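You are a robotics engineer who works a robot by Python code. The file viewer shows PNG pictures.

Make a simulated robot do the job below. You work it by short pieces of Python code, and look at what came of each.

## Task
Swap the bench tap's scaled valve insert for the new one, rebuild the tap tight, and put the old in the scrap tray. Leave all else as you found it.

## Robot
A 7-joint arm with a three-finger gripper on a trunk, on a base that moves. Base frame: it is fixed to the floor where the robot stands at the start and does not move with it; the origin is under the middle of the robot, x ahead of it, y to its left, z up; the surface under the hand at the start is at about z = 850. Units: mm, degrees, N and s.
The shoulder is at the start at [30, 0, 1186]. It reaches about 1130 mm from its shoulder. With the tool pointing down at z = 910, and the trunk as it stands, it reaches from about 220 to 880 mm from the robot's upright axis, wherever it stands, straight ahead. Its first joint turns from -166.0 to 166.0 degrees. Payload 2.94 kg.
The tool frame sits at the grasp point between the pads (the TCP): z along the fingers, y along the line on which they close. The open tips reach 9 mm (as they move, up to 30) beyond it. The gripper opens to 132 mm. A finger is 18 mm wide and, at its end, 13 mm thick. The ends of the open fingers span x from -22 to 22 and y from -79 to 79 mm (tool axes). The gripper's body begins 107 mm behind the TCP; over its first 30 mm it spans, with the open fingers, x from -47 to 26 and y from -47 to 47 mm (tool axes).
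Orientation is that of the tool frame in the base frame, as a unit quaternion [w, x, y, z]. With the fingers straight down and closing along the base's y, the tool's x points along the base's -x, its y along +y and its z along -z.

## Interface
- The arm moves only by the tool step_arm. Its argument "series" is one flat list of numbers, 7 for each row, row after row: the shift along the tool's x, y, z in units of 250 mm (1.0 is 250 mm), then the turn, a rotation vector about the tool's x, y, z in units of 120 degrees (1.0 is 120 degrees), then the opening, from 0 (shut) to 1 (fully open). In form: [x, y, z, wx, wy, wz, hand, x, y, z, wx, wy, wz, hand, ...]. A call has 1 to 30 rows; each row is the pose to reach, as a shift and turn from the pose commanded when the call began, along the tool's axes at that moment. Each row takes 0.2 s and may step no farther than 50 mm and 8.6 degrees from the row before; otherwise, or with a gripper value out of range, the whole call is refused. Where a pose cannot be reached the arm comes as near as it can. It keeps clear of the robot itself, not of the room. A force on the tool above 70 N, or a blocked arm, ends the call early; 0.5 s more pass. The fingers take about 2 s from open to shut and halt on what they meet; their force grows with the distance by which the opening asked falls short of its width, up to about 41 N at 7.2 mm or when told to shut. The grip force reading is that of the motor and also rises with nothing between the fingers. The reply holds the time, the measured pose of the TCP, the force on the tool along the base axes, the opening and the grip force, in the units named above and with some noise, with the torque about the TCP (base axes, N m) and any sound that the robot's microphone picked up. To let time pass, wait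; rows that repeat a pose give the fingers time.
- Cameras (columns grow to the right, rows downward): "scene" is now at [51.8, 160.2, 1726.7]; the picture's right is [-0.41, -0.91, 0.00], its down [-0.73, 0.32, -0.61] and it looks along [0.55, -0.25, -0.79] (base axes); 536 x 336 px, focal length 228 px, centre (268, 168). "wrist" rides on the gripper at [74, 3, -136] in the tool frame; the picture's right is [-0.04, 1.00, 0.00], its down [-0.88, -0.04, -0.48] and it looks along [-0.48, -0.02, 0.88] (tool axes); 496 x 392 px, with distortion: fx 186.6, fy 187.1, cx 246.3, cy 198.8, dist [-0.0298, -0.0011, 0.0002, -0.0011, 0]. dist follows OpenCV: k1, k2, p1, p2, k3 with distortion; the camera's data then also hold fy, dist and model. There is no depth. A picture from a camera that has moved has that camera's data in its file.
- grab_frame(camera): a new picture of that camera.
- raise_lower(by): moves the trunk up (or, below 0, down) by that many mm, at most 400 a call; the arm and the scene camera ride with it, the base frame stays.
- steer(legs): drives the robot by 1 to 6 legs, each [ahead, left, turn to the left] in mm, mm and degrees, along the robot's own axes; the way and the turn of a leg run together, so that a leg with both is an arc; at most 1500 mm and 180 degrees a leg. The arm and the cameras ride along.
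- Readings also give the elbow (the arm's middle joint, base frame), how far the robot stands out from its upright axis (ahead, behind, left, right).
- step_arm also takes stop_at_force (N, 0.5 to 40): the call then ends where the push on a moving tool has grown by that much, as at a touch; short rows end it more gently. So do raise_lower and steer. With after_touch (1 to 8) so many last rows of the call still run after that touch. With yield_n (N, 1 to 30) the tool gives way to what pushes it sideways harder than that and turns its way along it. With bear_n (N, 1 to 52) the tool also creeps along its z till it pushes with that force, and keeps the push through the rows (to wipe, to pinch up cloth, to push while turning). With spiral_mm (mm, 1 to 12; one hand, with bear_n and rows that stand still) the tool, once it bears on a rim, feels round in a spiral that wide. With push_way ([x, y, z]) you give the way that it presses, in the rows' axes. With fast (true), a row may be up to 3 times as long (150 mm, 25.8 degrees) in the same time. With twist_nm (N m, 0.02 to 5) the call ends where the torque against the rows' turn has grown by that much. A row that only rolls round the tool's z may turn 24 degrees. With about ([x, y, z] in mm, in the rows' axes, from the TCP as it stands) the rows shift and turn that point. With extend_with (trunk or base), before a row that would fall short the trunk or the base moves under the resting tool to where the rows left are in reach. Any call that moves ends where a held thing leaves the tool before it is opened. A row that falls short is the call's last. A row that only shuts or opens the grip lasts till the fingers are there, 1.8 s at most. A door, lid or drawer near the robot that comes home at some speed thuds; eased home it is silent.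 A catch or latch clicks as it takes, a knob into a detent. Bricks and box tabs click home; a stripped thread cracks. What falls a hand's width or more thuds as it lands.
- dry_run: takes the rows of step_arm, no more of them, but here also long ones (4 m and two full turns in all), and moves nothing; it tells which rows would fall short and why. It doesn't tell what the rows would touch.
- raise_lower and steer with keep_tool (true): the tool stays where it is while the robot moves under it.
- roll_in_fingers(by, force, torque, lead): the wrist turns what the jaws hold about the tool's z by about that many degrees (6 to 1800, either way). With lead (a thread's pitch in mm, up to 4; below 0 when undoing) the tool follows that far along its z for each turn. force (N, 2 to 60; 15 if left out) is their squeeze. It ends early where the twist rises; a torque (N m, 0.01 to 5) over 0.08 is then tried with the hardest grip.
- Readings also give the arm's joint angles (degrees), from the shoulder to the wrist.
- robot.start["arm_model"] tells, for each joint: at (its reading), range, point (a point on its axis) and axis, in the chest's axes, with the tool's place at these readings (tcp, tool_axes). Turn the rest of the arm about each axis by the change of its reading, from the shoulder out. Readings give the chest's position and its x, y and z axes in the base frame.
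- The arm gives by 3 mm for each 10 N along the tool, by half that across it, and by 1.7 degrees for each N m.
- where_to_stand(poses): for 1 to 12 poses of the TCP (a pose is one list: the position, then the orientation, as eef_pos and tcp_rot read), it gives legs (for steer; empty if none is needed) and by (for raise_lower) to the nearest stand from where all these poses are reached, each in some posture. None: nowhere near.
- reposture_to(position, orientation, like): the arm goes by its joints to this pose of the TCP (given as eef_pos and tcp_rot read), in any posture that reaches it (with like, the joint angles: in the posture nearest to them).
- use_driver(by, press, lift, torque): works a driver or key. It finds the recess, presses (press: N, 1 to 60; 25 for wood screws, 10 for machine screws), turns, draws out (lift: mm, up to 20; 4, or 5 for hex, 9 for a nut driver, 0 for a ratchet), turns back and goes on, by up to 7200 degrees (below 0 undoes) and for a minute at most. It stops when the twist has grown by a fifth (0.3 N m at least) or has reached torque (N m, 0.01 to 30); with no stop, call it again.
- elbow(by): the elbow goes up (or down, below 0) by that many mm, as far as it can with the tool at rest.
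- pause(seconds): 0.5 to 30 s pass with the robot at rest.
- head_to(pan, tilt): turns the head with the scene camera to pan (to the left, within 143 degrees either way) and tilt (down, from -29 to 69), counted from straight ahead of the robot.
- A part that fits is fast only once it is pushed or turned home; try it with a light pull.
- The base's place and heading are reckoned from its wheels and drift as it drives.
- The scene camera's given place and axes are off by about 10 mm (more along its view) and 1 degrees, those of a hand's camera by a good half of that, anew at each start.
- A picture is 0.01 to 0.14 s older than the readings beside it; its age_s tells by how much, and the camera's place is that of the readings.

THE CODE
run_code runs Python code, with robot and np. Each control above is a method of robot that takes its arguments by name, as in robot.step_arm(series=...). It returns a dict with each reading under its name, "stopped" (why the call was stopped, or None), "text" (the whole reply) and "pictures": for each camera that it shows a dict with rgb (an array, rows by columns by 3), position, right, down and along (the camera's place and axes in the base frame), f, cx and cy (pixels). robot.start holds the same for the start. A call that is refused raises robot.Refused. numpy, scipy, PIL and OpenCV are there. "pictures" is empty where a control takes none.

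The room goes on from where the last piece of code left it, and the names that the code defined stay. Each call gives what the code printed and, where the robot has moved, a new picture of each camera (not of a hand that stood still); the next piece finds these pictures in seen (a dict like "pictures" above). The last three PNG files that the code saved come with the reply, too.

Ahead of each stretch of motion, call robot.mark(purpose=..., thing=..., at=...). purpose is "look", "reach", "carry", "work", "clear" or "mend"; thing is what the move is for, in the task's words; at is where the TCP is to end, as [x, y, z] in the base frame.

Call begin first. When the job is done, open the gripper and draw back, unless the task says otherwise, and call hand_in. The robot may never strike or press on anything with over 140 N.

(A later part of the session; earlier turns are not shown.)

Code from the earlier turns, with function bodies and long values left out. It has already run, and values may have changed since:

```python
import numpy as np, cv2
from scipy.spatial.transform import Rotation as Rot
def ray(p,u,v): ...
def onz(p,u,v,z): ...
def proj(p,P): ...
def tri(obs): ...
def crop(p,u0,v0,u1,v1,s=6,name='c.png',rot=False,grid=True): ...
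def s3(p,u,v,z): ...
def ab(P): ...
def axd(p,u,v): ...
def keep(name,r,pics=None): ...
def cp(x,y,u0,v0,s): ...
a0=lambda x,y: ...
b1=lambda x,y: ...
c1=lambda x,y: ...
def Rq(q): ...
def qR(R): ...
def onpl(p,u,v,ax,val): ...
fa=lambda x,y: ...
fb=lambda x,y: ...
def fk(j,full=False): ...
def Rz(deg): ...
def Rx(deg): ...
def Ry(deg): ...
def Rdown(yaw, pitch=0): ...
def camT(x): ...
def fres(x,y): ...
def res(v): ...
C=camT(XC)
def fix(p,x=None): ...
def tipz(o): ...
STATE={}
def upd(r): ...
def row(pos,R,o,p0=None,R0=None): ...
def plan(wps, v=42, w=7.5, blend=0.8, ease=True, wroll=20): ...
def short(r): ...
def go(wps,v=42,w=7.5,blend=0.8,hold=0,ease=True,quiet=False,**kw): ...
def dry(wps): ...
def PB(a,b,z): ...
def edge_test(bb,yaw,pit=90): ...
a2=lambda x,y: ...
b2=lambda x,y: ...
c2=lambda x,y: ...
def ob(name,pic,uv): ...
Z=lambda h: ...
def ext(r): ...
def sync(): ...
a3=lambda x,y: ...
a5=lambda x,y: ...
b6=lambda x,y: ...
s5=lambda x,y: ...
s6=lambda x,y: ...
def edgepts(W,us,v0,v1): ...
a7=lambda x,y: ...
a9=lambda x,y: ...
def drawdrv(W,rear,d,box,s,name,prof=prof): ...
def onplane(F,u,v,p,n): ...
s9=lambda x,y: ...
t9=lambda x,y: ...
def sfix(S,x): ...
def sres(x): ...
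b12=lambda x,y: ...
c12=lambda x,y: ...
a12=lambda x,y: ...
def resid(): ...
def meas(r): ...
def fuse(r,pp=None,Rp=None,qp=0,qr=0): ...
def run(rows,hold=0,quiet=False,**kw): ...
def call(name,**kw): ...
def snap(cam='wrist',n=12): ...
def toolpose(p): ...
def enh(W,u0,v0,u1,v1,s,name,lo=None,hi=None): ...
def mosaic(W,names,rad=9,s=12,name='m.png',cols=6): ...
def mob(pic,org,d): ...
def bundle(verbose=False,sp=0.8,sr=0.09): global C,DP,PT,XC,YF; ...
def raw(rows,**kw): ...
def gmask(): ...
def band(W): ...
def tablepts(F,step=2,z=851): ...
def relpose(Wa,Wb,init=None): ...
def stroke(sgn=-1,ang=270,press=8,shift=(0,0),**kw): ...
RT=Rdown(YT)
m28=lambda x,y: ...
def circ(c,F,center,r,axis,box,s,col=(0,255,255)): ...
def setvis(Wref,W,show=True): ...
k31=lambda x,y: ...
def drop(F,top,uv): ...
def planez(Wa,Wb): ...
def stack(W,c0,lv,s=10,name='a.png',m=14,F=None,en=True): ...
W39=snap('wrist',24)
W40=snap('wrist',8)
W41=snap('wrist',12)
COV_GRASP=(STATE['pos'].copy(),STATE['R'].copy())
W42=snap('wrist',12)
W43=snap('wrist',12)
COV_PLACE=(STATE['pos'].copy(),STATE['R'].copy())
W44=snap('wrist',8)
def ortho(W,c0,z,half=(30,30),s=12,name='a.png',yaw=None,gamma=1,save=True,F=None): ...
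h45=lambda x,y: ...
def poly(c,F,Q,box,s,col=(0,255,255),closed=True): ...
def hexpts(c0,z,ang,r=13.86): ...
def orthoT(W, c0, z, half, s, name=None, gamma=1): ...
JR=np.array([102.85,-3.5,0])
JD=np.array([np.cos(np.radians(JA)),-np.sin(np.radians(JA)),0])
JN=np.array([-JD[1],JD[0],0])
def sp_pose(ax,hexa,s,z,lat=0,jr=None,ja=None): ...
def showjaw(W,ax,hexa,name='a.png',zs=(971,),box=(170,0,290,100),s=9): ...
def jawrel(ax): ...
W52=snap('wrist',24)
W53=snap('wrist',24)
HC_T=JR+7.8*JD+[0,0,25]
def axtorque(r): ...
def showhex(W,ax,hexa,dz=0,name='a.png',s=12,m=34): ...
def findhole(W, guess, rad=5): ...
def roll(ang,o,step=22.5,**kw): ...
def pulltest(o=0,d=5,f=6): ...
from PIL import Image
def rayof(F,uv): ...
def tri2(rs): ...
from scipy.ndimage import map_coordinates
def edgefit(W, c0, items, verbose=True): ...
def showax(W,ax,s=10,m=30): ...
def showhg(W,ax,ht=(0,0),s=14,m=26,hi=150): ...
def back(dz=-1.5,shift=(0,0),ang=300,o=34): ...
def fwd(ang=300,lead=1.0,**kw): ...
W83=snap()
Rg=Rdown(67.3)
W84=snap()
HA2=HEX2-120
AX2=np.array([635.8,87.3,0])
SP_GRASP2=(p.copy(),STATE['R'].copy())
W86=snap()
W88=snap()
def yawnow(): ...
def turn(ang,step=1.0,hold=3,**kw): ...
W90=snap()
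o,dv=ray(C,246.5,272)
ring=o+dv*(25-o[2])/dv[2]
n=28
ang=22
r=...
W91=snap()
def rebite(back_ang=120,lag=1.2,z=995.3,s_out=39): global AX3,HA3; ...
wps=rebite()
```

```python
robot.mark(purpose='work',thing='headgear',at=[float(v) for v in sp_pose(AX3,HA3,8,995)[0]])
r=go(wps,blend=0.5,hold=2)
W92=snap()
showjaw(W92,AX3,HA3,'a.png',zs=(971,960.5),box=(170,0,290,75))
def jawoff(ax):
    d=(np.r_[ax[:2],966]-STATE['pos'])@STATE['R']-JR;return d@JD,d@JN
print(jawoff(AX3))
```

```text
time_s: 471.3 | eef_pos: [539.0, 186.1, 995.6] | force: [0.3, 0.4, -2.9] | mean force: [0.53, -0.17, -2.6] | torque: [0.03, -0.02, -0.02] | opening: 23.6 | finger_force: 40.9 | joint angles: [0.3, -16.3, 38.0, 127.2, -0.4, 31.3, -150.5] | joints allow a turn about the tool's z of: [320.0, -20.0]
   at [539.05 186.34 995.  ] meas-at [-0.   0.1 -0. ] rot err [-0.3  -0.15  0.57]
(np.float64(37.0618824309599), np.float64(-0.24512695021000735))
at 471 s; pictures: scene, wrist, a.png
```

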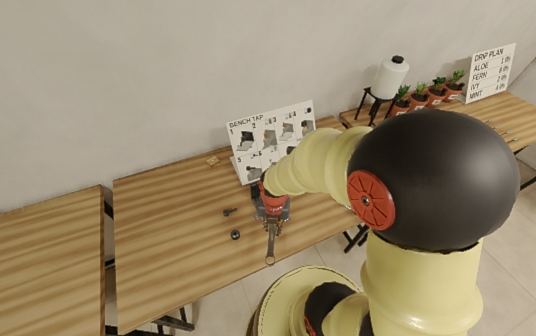

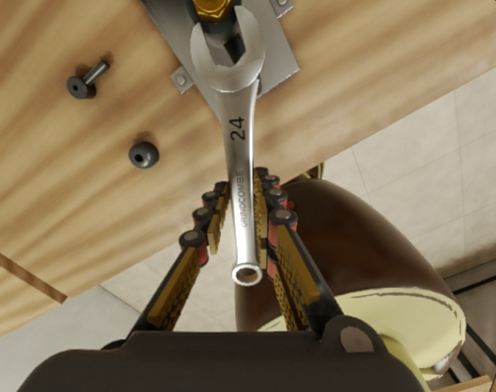

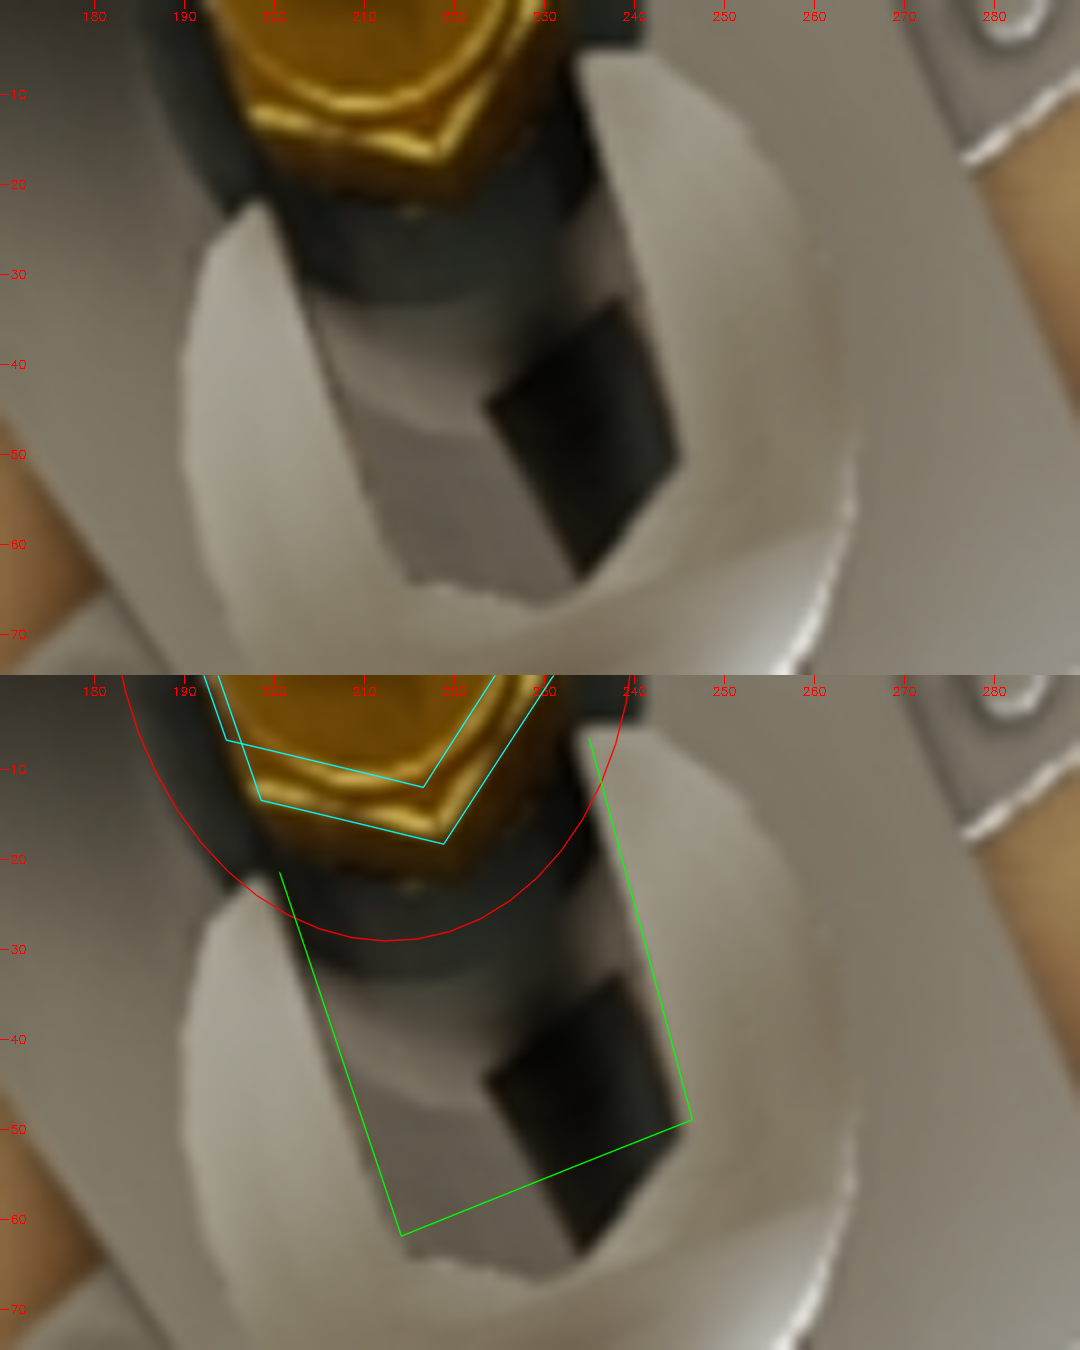

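```python
def jawview(W,zt,s=16,gamma=0.7):
    # top view in jaw axes: up=JD, right=JN
    ii,jj=np.mgrid[-40*s:10*s,-20*s:20*s];X=JR+(-ii/s)[...,None]*JD+(jj/s)[...,None]*JN+[0,0,zt]
    uv=proj(C,X.reshape(-1,3)).reshape(ii.shape+(2,)).astype(np.float32);im=cv2.remap(W['f32'].astype(np.float32),uv[...,0],uv[...,1],cv2.INTER_CUBIC)
    im=(np.clip(im/255,0,1)**gamma*255).astype(np.uint8).copy()
    for l in(-12,0,12): cv2.line(im,(int((20+l)*s),0),(int((20+l)*s),50*s),(0,255,0),1)
    for k in range(0,40,5): cv2.line(im,(20*s-6,(40-k)*s),(20*s+6,(40-k)*s),(0,255,0),1);cv2.putText(im,str(k),(20*s+8,(40-k)*s+4),0,.4,(0,255,0),1)
    return im
Image.fromarray(np.hstack([jawview(W92,24),jawview(W86,24),jawview(W88,24)])).save('c.png')
```

```text
at 471 s; pictures: c.png
```

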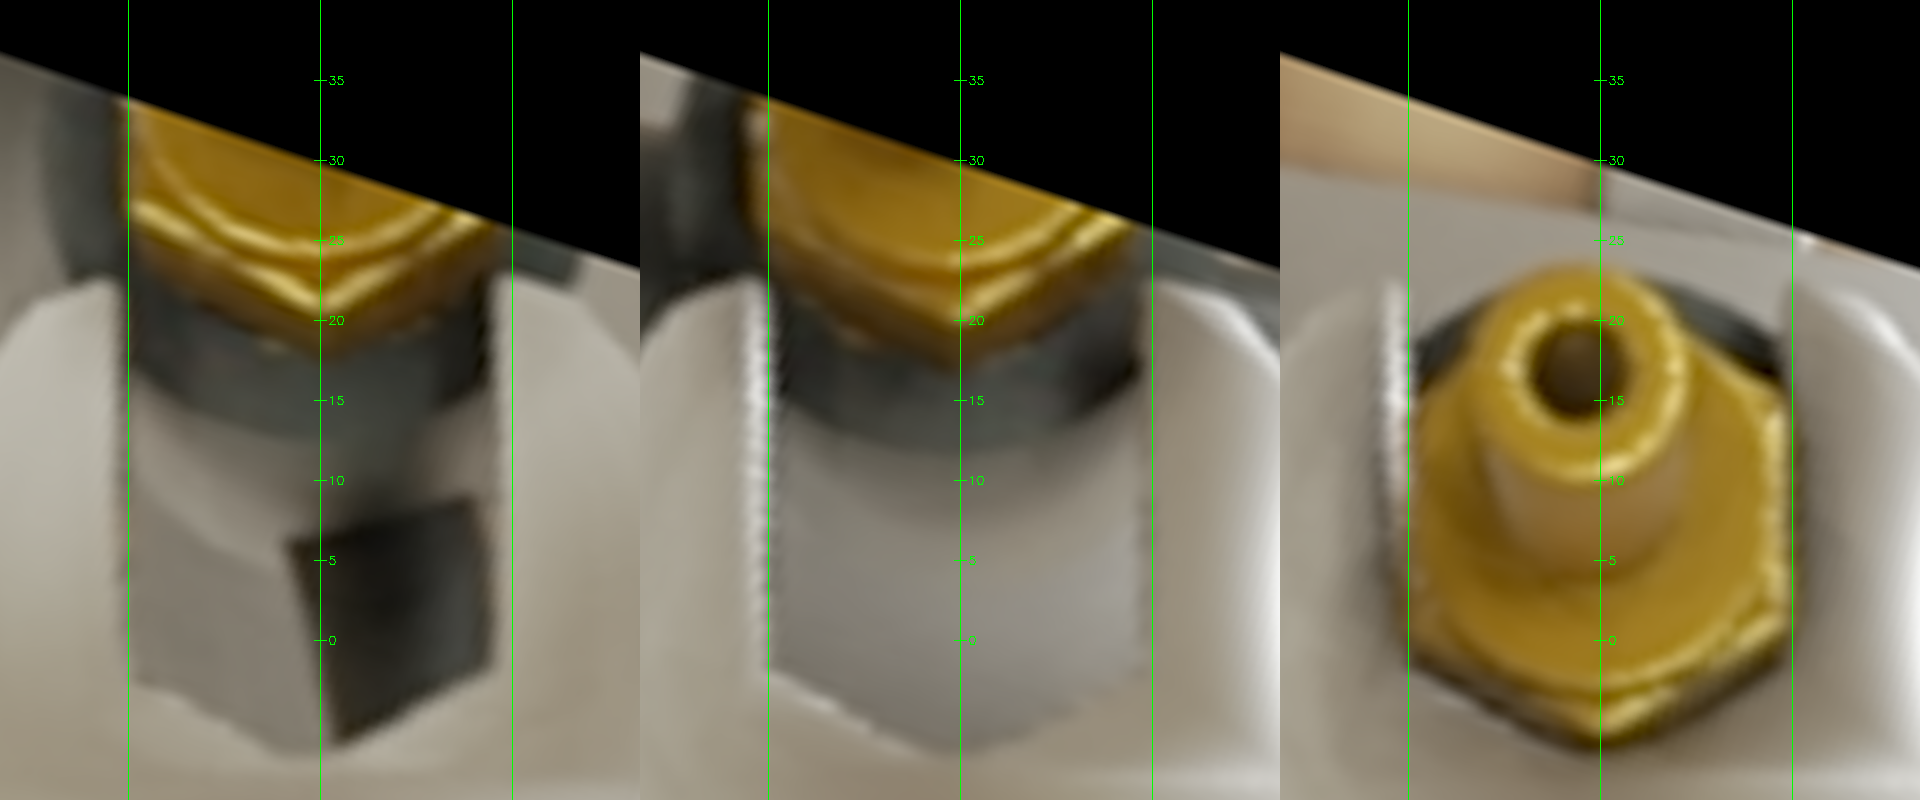

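```python
def seat(s_now,lat_now,lat=-0.45,dyaw=0,z=None):
    p,R=STATE['pos'].copy(),STATE['R'].copy()
    ax=p+R@(JR+s_now*JD+lat_now*JN+[0,0,24]);y=np.degrees(np.arctan2(-R[1,0],-R[0,0]));h=y+196-360+dyaw
    z=p[2] if z is None else z
    r=go([sp_pose(ax,h,29,z,lat)+(0,2.5),sp_pose(ax,h,7.6,z,lat)+(0,3.5)],ease=False,blend=0,stop_at_force=14,hold=1)
    return ax,h,r
AX4,HA4,r=seat(34.2,-0.2,z=995.3)
W93=snap();print(AX4,HA4,axtorque(r))
Image.fromarray(np.hstack([jawview(W93,24),jawview(W88,24),jawview(W53,23)])).save('c.png')
```

```text
time_s: 473.7 | eef_pos: [559.4, 171.3, 997.1] | force: [-3.6, 3.7, -3.2] | torque: [0.13, 0.12, -0.06] | opening: 23.6 | finger_force: 40.5 | joint angles: [1.6, -13.3, 37.8, 123.6, 0.1, 32.0, -152.0] | joints allow a turn about the tool's z of: [320.0, -20.0]
   at [559.9  171.75 996.77] meas-at [0. 0. 0.] rot err [-0.08 -0.31  0.17]
[633.57  88.23 970.57] -35.53948640069609 -0.030125502858402542
at 474 s; pictures: scene, wrist, c.png
```

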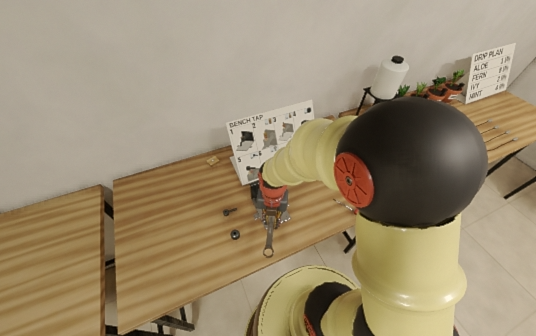

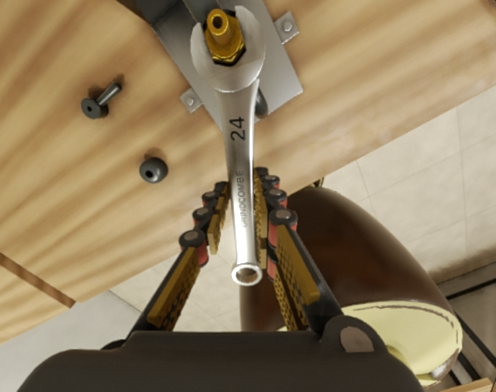

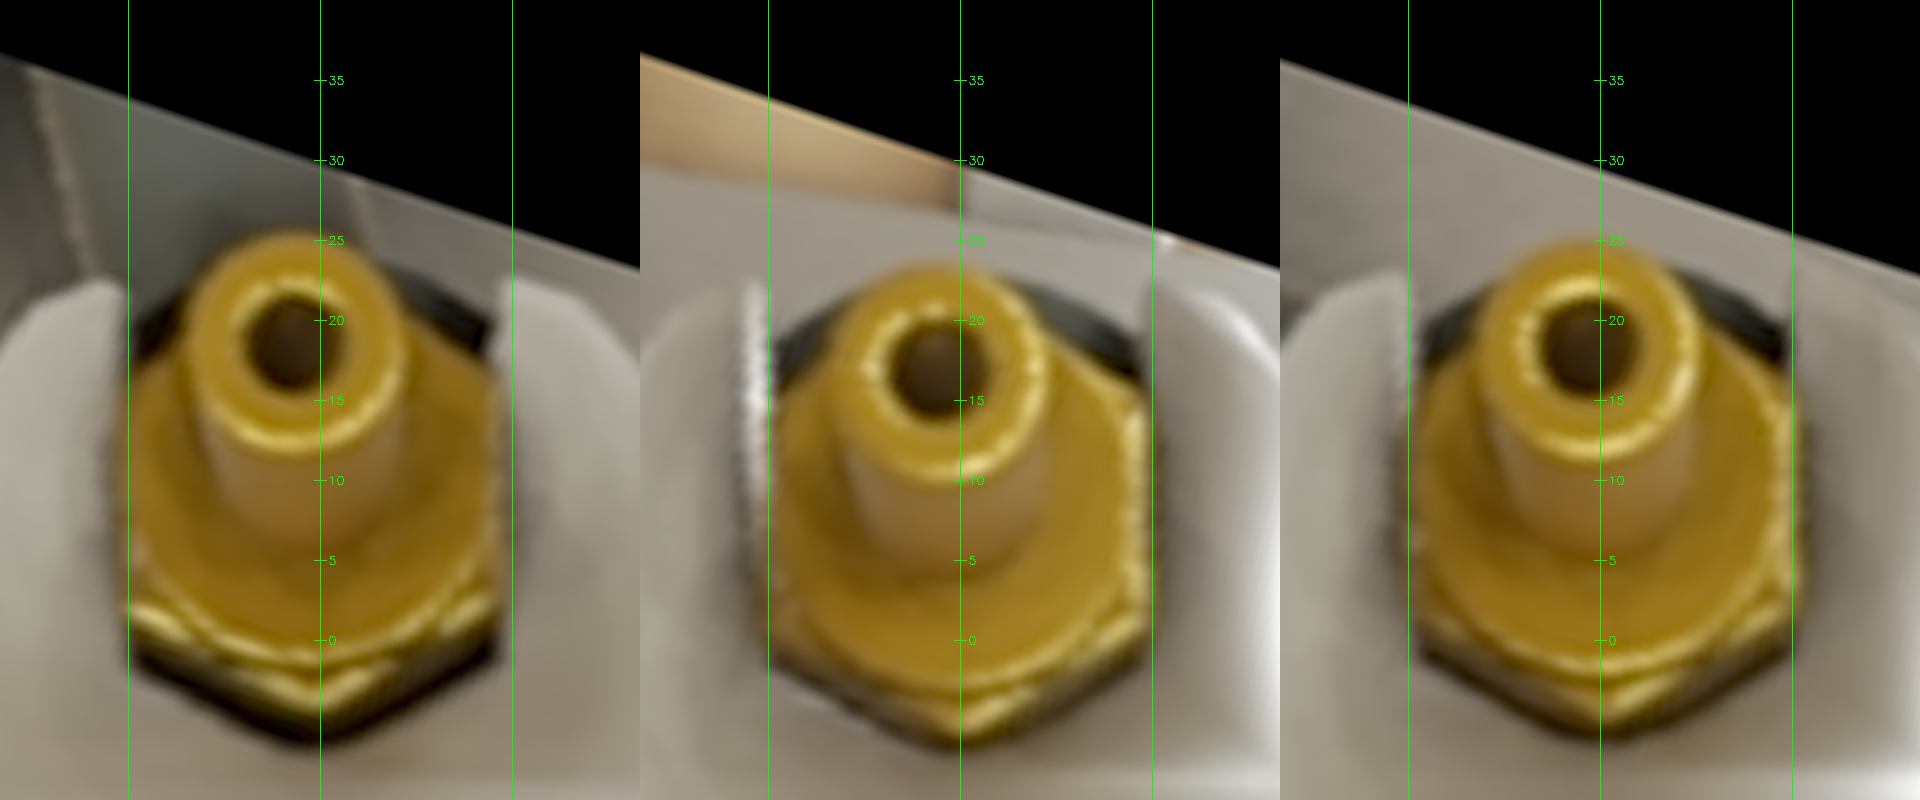

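```python
HC_T=JR+8.6*JD-0.6*JN+[0,0,25]
robot.mark(purpose='work',thing='headgear',at=[float(v) for v in sp_pose(AX4,HA4-112,8,995)[0]])
TT=54
for i in range(4):
    n=28;ang=28
    r=raw([[0,0,0,0,0,ang*k/n,0] for k in range(1,n+1)]+[[0,0,0,0,0,ang,0]]*2,about=[float(v) for v in HC_T],stop_at_force=10)
    t=axtorque(r);print('   axis torque',round(t,2),'yaw',round(yawnow(),2))
    if r['stopped'] or abs(t)>1.5 or np.linalg.norm(r['force'])>18: break
W94=snap()
Image.fromarray(np.hstack([jawview(W94,24),jawview(W93,24)])).save('c.png')
```

```text
time_s: 475.6 | eef_pos: [563.6, 174.2, 996.9] | force: [-2.9, -3.5, -3.9] | torque: [0.07, 0.15, 0.13] | opening: 23.6 | finger_force: 40.7 | joint angles: [0.4, -12.9, 37.8, 123.2, -0.2, 32.3, -147.3] | joints allow a turn about the tool's z of: [320.0, -20.0] | stopped in row 7: the force on the tool changed by as much as was asked; the commanded pose now lies on the row's line, as far along as the tool got
   at [564.7 174.9 996.4] yaw 125.1 lean [-0.42  0.05]
   axis torque 0.62 yaw 125.09
at 476 s; pictures: scene, wrist, c.png
```

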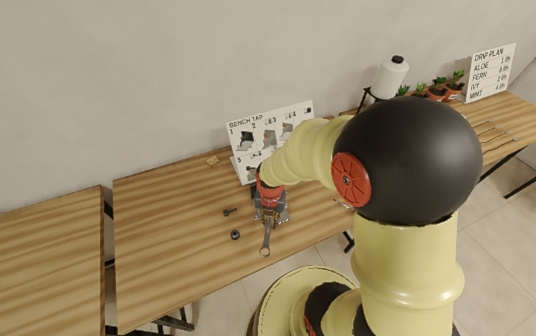

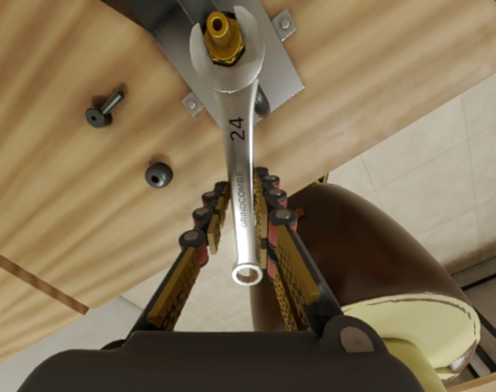

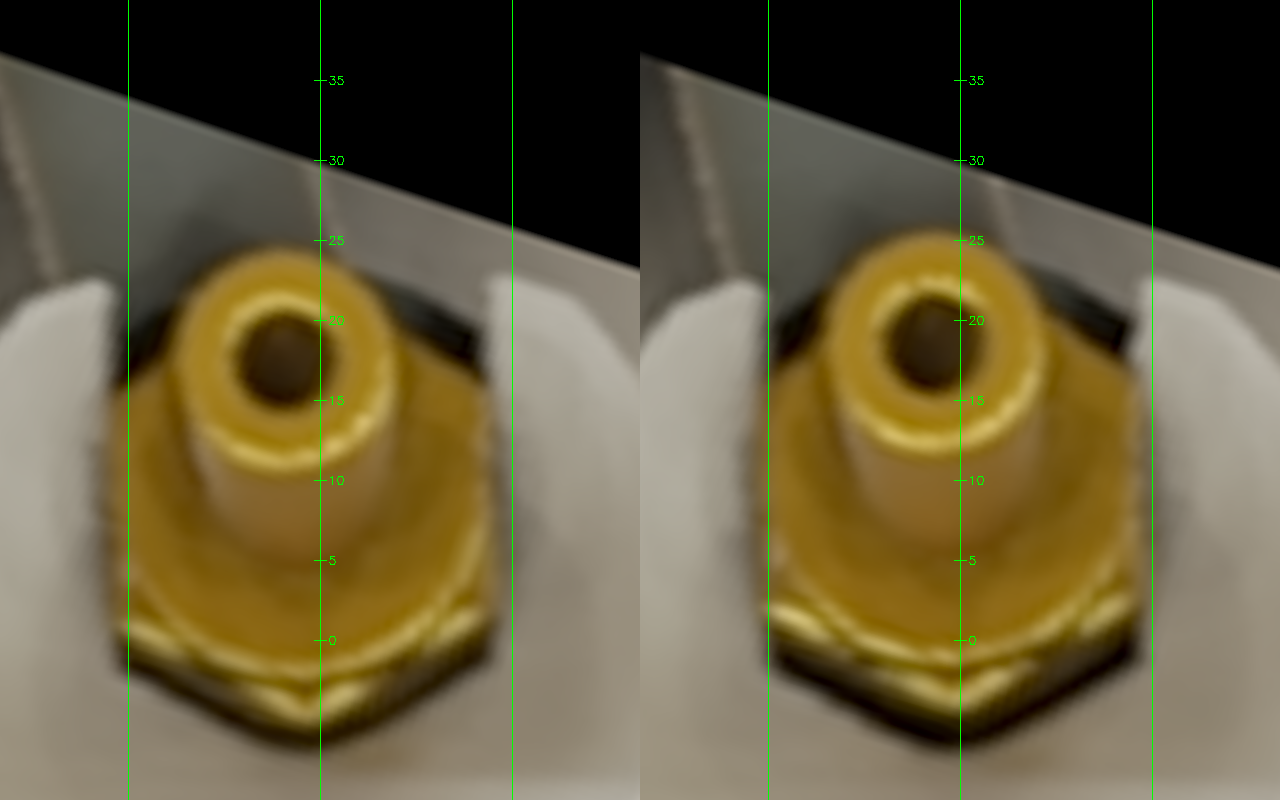

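```python
for i in range(4):
    r=turn(3,step=1.0,hold=0)
    if r['stopped'] or abs(axtorque(r))>2.2: break
W95=snap()
Image.fromarray(np.hstack([jawview(W95,24),jawview(W94,24)])).save('c.png')
```

```text
time_s: 476.4 | eef_pos: [564.7, 174.8, 996.3] | force: [-12.8, -12.6, -0.5] | torque: [-0.14, 0.33, 1.25] | opening: 23.6 | finger_force: 41.0 | joint angles: [-0.4, -12.6, 37.8, 122.9, -1.2, 32.2, -145.0] | joints allow a turn about the tool's z of: [310.0, -30.0]
   at [564.9 175.4 995.9] yaw 124.4 lean [-0.61 -0.27]
   axis torque 3.23 yaw 124.41
at 476 s; pictures: scene, wrist, c.png
```

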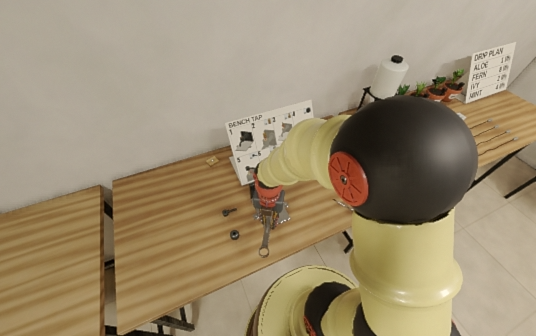

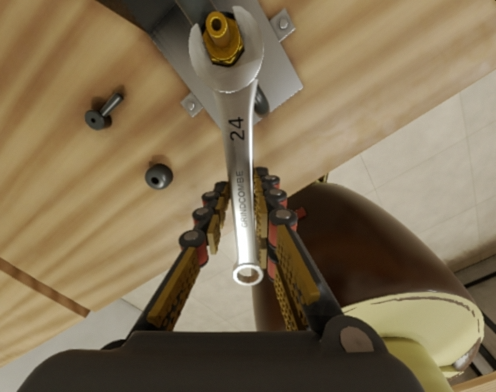

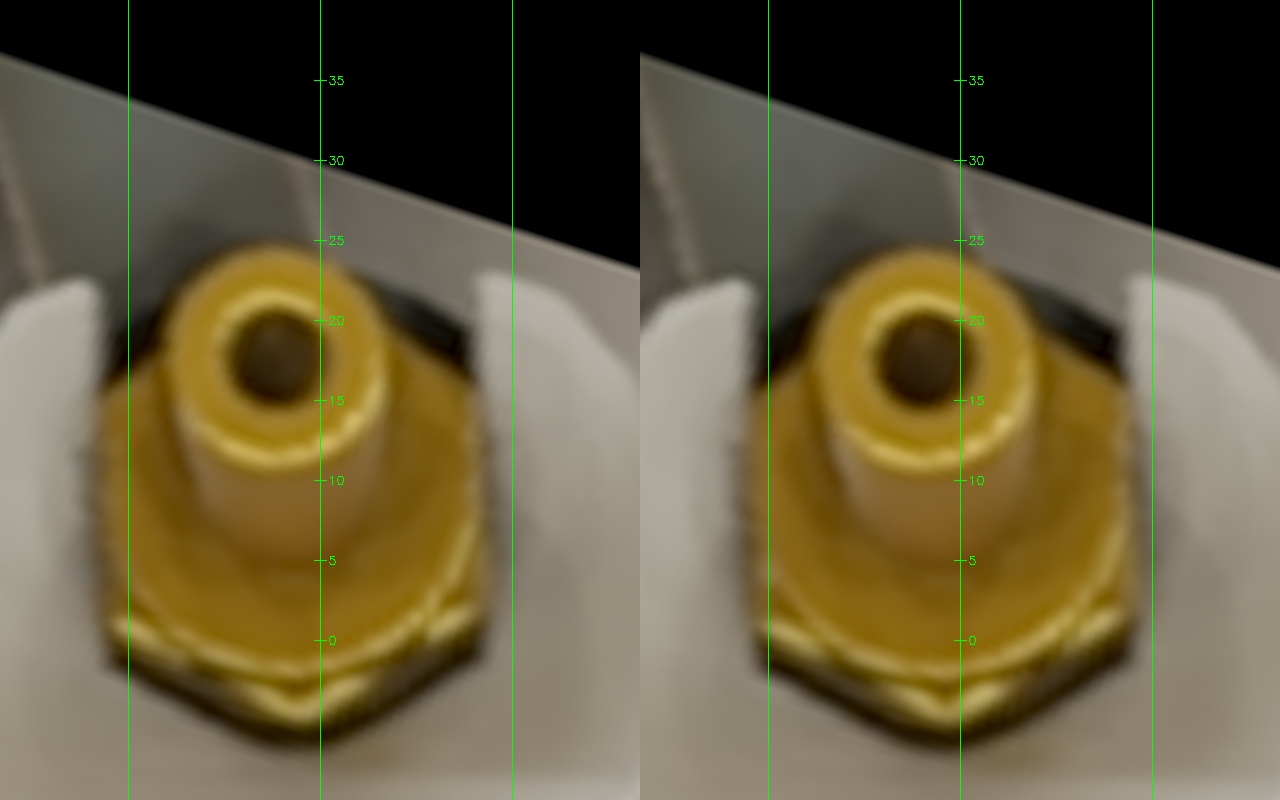

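```python
print(r['text'])
r=turn(-3.9,step=2.0,hold=0)
W96=snap()
for Wa,Wb in((W93,W94),(W94,W95),(W94,W96)):
    x=relpose(Wa,Wb);print(np.degrees(Rot.from_matrix(Wa['tool'][1].T@x[1]).as_rotvec()),x[3])
Image.fromarray(np.hstack([jawview(W96,24),jawview(W94,24)])).save('c.png')
```

```text
time_s: 476.4
eef_pos: [564.7, 174.8, 996.3]
tcp_rot: [0.005, 0.885, -0.466, -0.004]
force: [-12.8, -12.6, -0.5]
torque: [-0.14, 0.33, 1.25]
opening: 23.6
finger_force: 41.0
joint angles: [-0.4, -12.6, 37.8, 122.9, -1.2, 32.2, -145.0]
elbow: [332.6, 271.6, 1594.1]
joints allow a turn about the tool's z of: [310.0, -30.0]
trunk travel left (down, up): [-255.0, 285.0]
robot x, y, heading: [228.9, 314.8, -21.9]
stands out: [452.0, 292.0, 271.0, 270.0]
chest position: [226.2, 312.5, 1189.6]
chest axes: [[0.9267, -0.3758, -0.0013], [0.3758, 0.9267, 0.0017], [0.0005, -0.002, 1.0]]
head pan, tilt: [-23.9, 52.4]
time_s: 477.1 | eef_pos: [564.1, 173.3, 994.8] | force: [-3.5, -1.9, -2.9] | torque: [-0.06, 0.18, -0.13] | opening: 23.6 | finger_force: 41.3 | joint angles: [0.4, -13.0, 37.9, 123.4, -0.7, 31.8, -147.1] | joints allow a turn about the tool's z of: [320.0, -20.0]
   at [564.5 174.4 995.7] yaw 125.3 lean [-0.22 -0.24]
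   axis torque 0.31 yaw 125.26
[-0.18 -0.02  3.21] 0.030413034554065844
[-0.36  0.22  0.6 ] 0.008195928731276392
[-0.17  0.36 -0.2 ] 0.009669532705721452
at 477 s; pictures: scene, wrist, c.png
```

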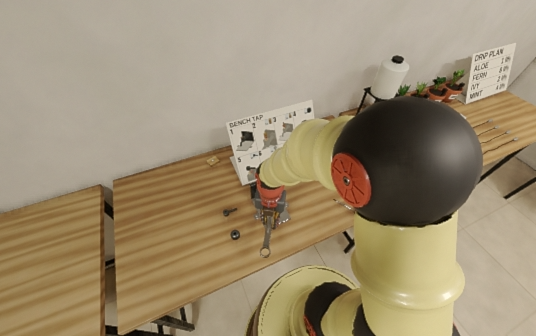

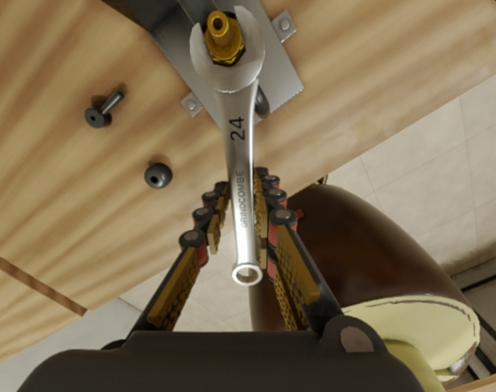

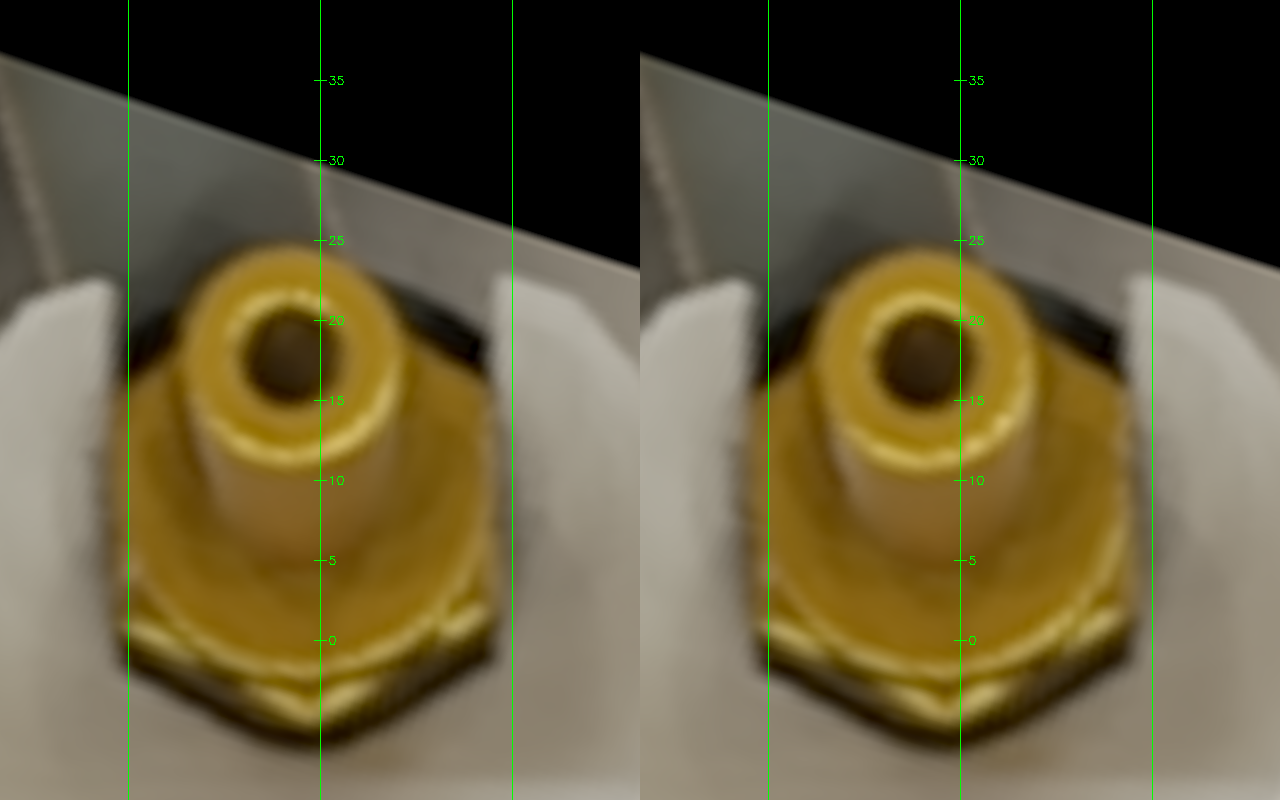

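```python
def prof(W,lat,zt,s0=5,s1=30):
    ss=np.arange(s0,s1,0.1);X=JR+ss[:,None]*JD+lat*JN+[0,0,zt];uv=proj(C,X)
    return ss,np.stack([map_coordinates(W['f32'][...,c],uv[:,::-1].T,order=3) for c in range(3)],1)
ims=[enh(W,190,0,245,48,11,'c.png',lo=0,hi=150) for W in (W52,W86,W92)]
ims2=[enh(W,195,0,250,70,11,'c.png',lo=0,hi=190) for W in (W53,W88,W96)]
Image.fromarray(np.vstack([np.hstack(ims),np.hstack(ims2)])).save('c.png')
```

```text
at 477 s; pictures: c.png
```

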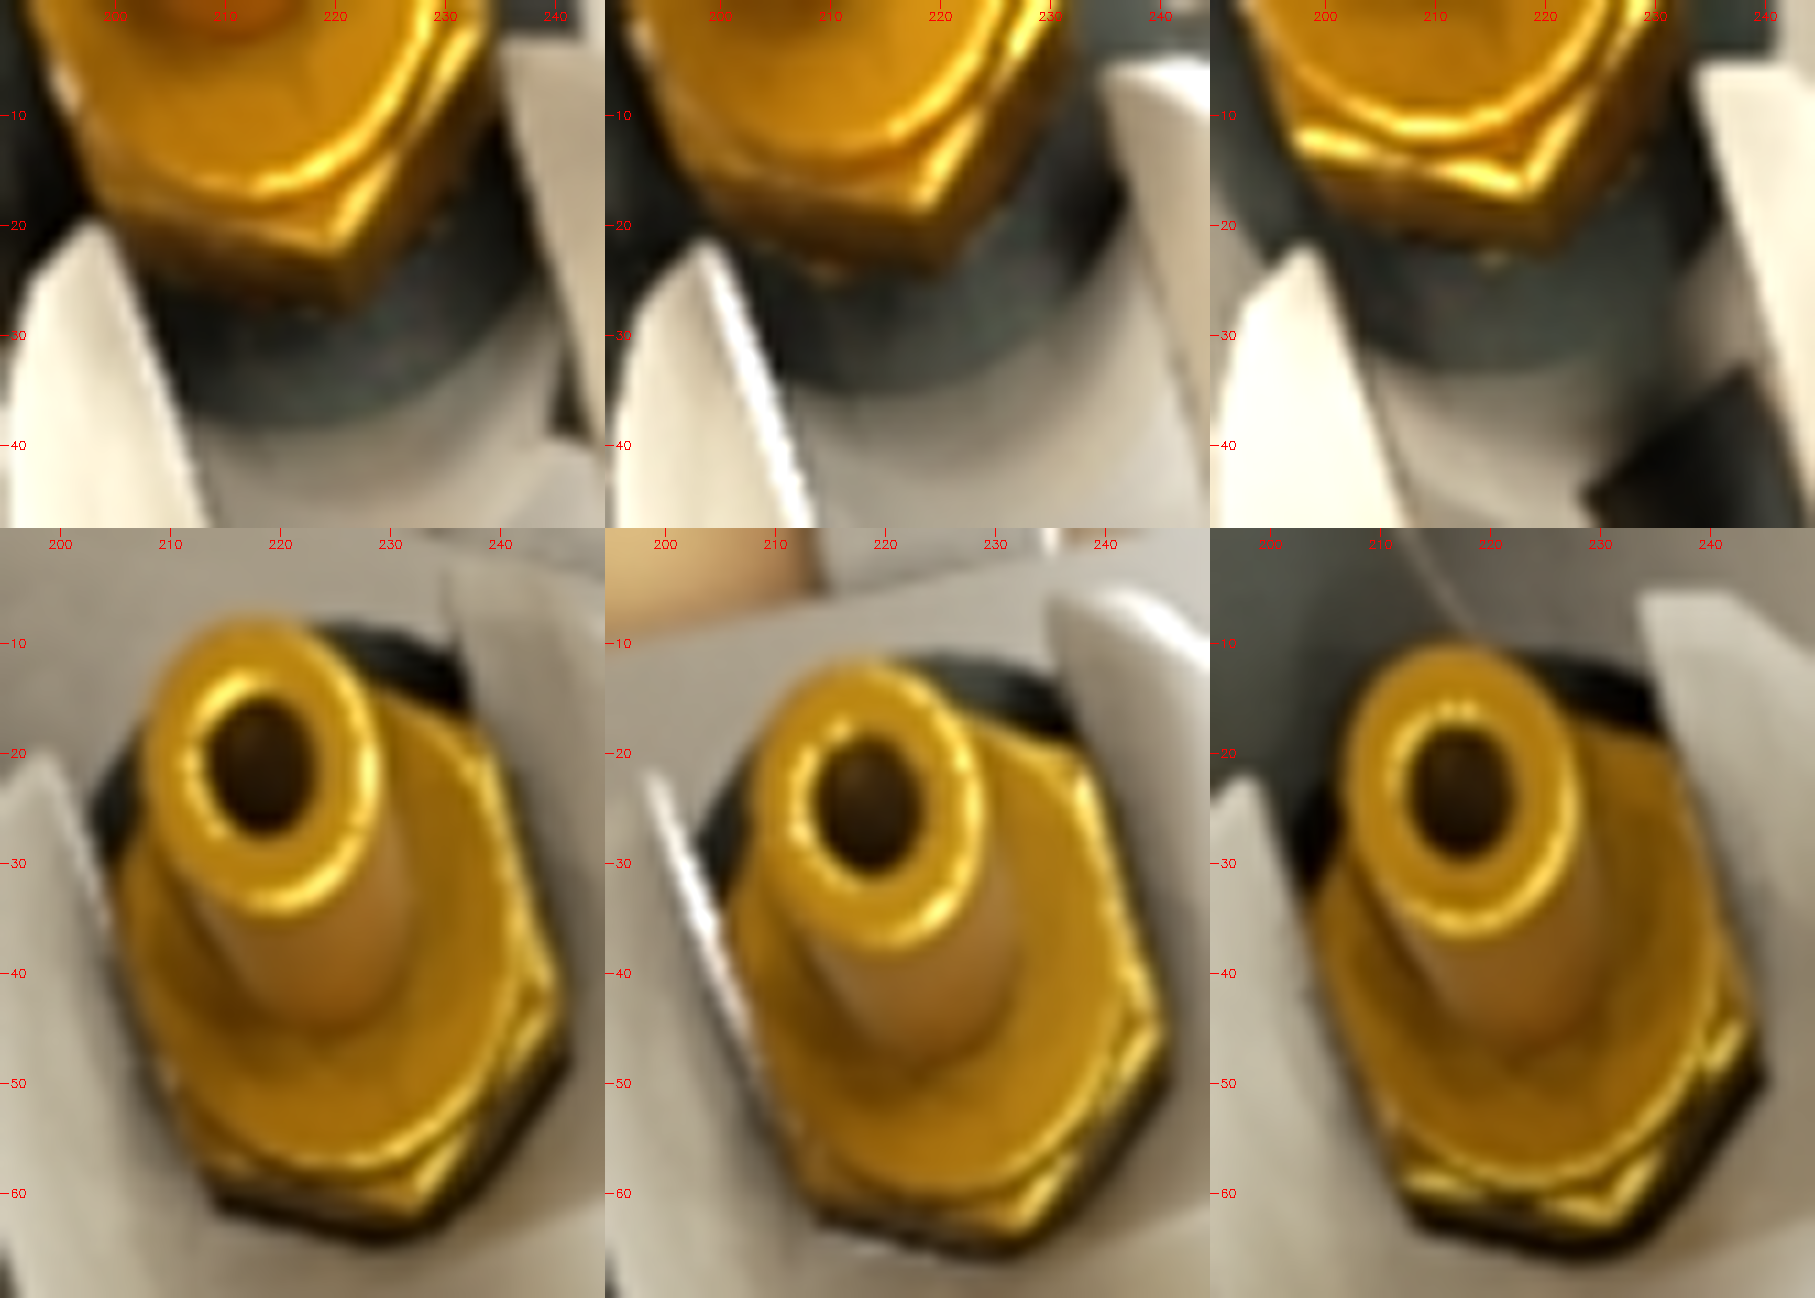

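```python
p,R=STATE['pos'].copy(),STATE['R'].copy()
ax=p+R@HC_T;y=np.degrees(np.arctan2(-R[1,0],-R[0,0]));h=y+196-360+0.8
g0=SP_GRASP2[0];hov=np.r_[g0[:2],895.]
robot.mark(purpose='carry',thing='spanner',at=[float(v) for v in g0])
wps=[sp_pose(ax,h,10,996,-0.6)+(0,2),sp_pose(ax,h,30,996,-0.6)+(0,7),sp_pose(ax,h,40,998,-0.6)+(0,10),(np.r_[515,160,1012],Rdown(100),0,30),(np.r_[492,80,995],Rdown(68),0,30),(hov+Z(25),Rg,0,30),(hov,Rg,0,10)]
r=go(wps,blend=0.6,hold=1)
W97=snap();x=setvis(W83,W97);x2=relpose(W84,W97);print(x2[0],x2[3],np.degrees(Rot.from_matrix(Rg.T@x[1]).as_rotvec()))
```

```text
time_s: 481.6 | eef_pos: [490.5, 70.8, 894.8] | force: [0.2, 0.1, -4.0] | torque: [0.04, 0.01, -0.02] | opening: 23.6 | finger_force: 40.9 | joint angles: [22.7, -3.4, 46.9, 119.5, 0.7, 17.0, -113.6] | joints allow a turn about the tool's z of: [280.0, -60.0]
   at [491.04  70.65 894.75] meas-at [0. 0. 0.] rot err [-0.02 -0.17 -0.85]
   vis [491.93  70.34 894.77] n 11302 res 0.0881
[492.3   70.31 894.55] 0.09487943824803113 [ 0.62 -0.01 -0.6 ]
at 482 s; pictures: scene, wrist
```

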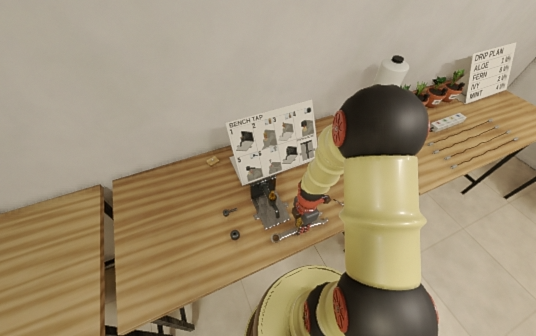

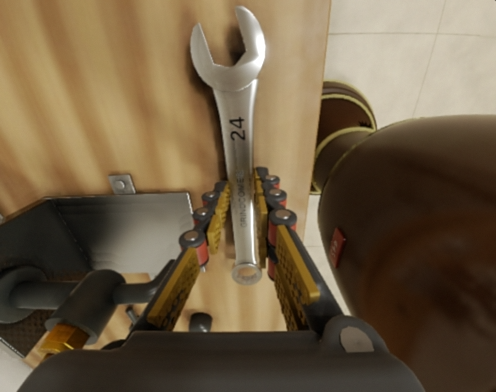

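```python
Rg0=Rdown(67.3)
r=go([(np.r_[g0[:2],885],Rg0,0,4),(np.r_[g0[:2],878],Rg0,0,1.5)],ease=False,blend=0,stop_at_force=3.5)
if r['stopped']:
    robot.mark(purpose='clear',thing='spanner',at=[float(g0[0]),float(g0[1]),910])
    r=raw([[0,0,-0.3,0,0,0,31]])
    W98=snap()
    CP=COV_PLACE[0];hov=CP+Z(42);p=STATE['pos'].copy()
    robot.mark(purpose='reach',thing='cover',at=[float(v) for v in CP])
    wps=[(p+Z(25),Rg0,31,14),(PB(400,310,985),Rdown(50),36),(PB(440,460,990),Rdown(5),44),(hov+Z(22),RT,48),(hov,RT,48,12)]
    print(ab(CP))
    r=go(wps,w=8.3,hold=1)
    W99=snap();x=setvis(W44,W99)
```

```text
time_s: 484.0 | eef_pos: [493.3, 68.3, 880.7] | force: [-0.5, -0.4, -3.0] | torque: [0.05, -0.03, -0.02] | opening: 23.6 | finger_force: 40.9 | joint angles: [22.2, -1.2, 48.1, 117.9, -2.3, 15.5, -109.0] | joints allow a turn about the tool's z of: [280.0, -60.0] | stopped in row 8: the force on the tool changed by as much as was asked; the commanded pose now lies on the row's line, as far along as the tool got
   at [492.85  69.3  879.72] meas-at [ 0.1 -1.2  0.1] rot err [-0.26  0.14  0.1 ]
time_s: 485.3 | eef_pos: [493.7, 68.8, 881.0] | force: [0.0, 0.0, 0.3] | torque: [0.01, 0.01, 0.02] | opening: 31.1 | finger_force: 0.2 | joint angles: [22.5, -1.1, 48.0, 118.0, -0.5, 15.6, -111.1] | joints allow a turn about the tool's z of: [280.0, -60.0]
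   at [493.7  69.1 880.2] yaw 67.1 lean [-0.45  0.15]
[504.61 505.65 882.58]
time_s: 490.0 | eef_pos: [662.7, 266.7, 924.7] | force: [0.9, 0.4, 0.8] | torque: [0.0, -0.05, 0.0] | opening: 47.8 | finger_force: 0.1 | joint angles: [-16.8, 2.1, 41.0, 111.5, 0.7, 25.2, 15.2] | joints allow a turn about the tool's z of: [150.0, -180.0]
   at [662.3  267.52 924.58] meas-at [ 0. -0. -0.] rot err [-0.13  0.1  -0.24]
   vis [661.76 269.68 922.79] n 26137 res 0.0171
at 490 s; pictures: scene, wrist
```

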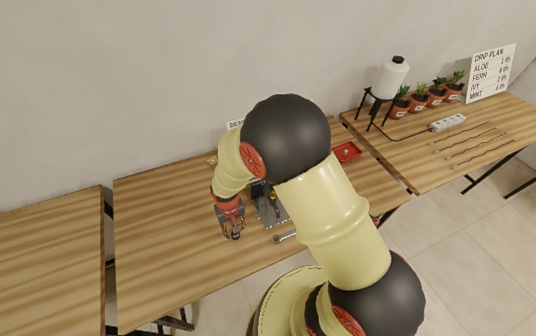

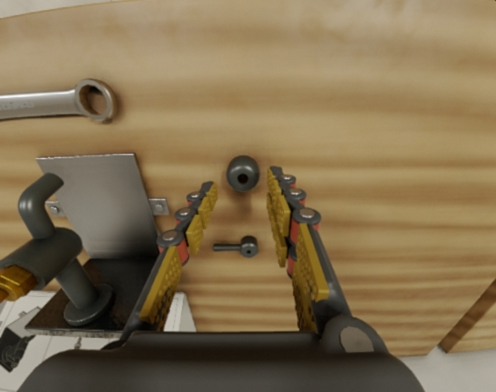

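```python
print([(k,globals()[k]['tool'][0].round(1),round(np.degrees(np.arctan2(-globals()[k]['tool'][1][1,0],-globals()[k]['tool'][1][0,0])),1)) for k in ['W%d'%i for i in range(32,45)] if k in globals()])
print(COV_GRASP,COV_PLACE)
ims=[enh(W,205,140,280,230,6,'c.png',lo=0,hi=190) for W in (W99,W44,W43)]
ims2=[enh(W,205,140,280,230,6,'c.png',lo=0,hi=190) for W in (W39,W40,W41)]
ims.append(enh(W42,205,140,280,230,6,'c.png',lo=0,hi=190));ims2.append(ims[-1]*0)
Image.fromarray(np.vstack([np.hstack(ims),np.hstack(ims2)])).save('c.png')
```

```text
[('W32', array([1034.4,   95.1,  922.4]), np.float64(-21.2)), ('W33', array([ 633.3,   85.4, 1060.3]), np.float64(68.6)), ('W34', array([ 636.5,   85. , 1019.3]), np.float64(68.4)), ('W35', array([ 635.5,   86.5, 1019.9]), np.float64(68.9)), ('W36', array([ 635. ,   87.5, 1051.6]), np.float64(69.0)), ('W37', array([762.5, 235.9, 883.5]), np.float64(68.7)), ('W38', array([762.3, 235.6, 883.6]), np.float64(68.6)), ('W39', array([ 634.6,   85.2, 1052.5]), np.float64(-21.2)), ('W40', array([634.2,  86.3, 994.9]), np.float64(-21.2)), ('W41', array([635.2,  85.3, 995.5]), np.float64(-21.2)), ('W42', array([ 634.9,   84.9, 1006.8]), np.float64(-21.2)), ('W43', array([662.1, 268.3, 882.6]), np.float64(-21.3)), ('W44', array([662.1, 268.7, 882.3]), np.float64(-21.3))]
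(array([635.21,  85.3 , 995.48]), array([[-0.93,  0.36,  0.  ],
       [ 0.36,  0.93,  0.  ],
       [-0.  ,  0.01, -1.  ]])) (array([662.06, 268.28, 882.58]), array([[-0.93,  0.36, -0.  ],
       [ 0.36,  0.93,  0.  ],
       [ 0.  ,  0.  , -1.  ]]))
at 490 s; pictures: c.png
```

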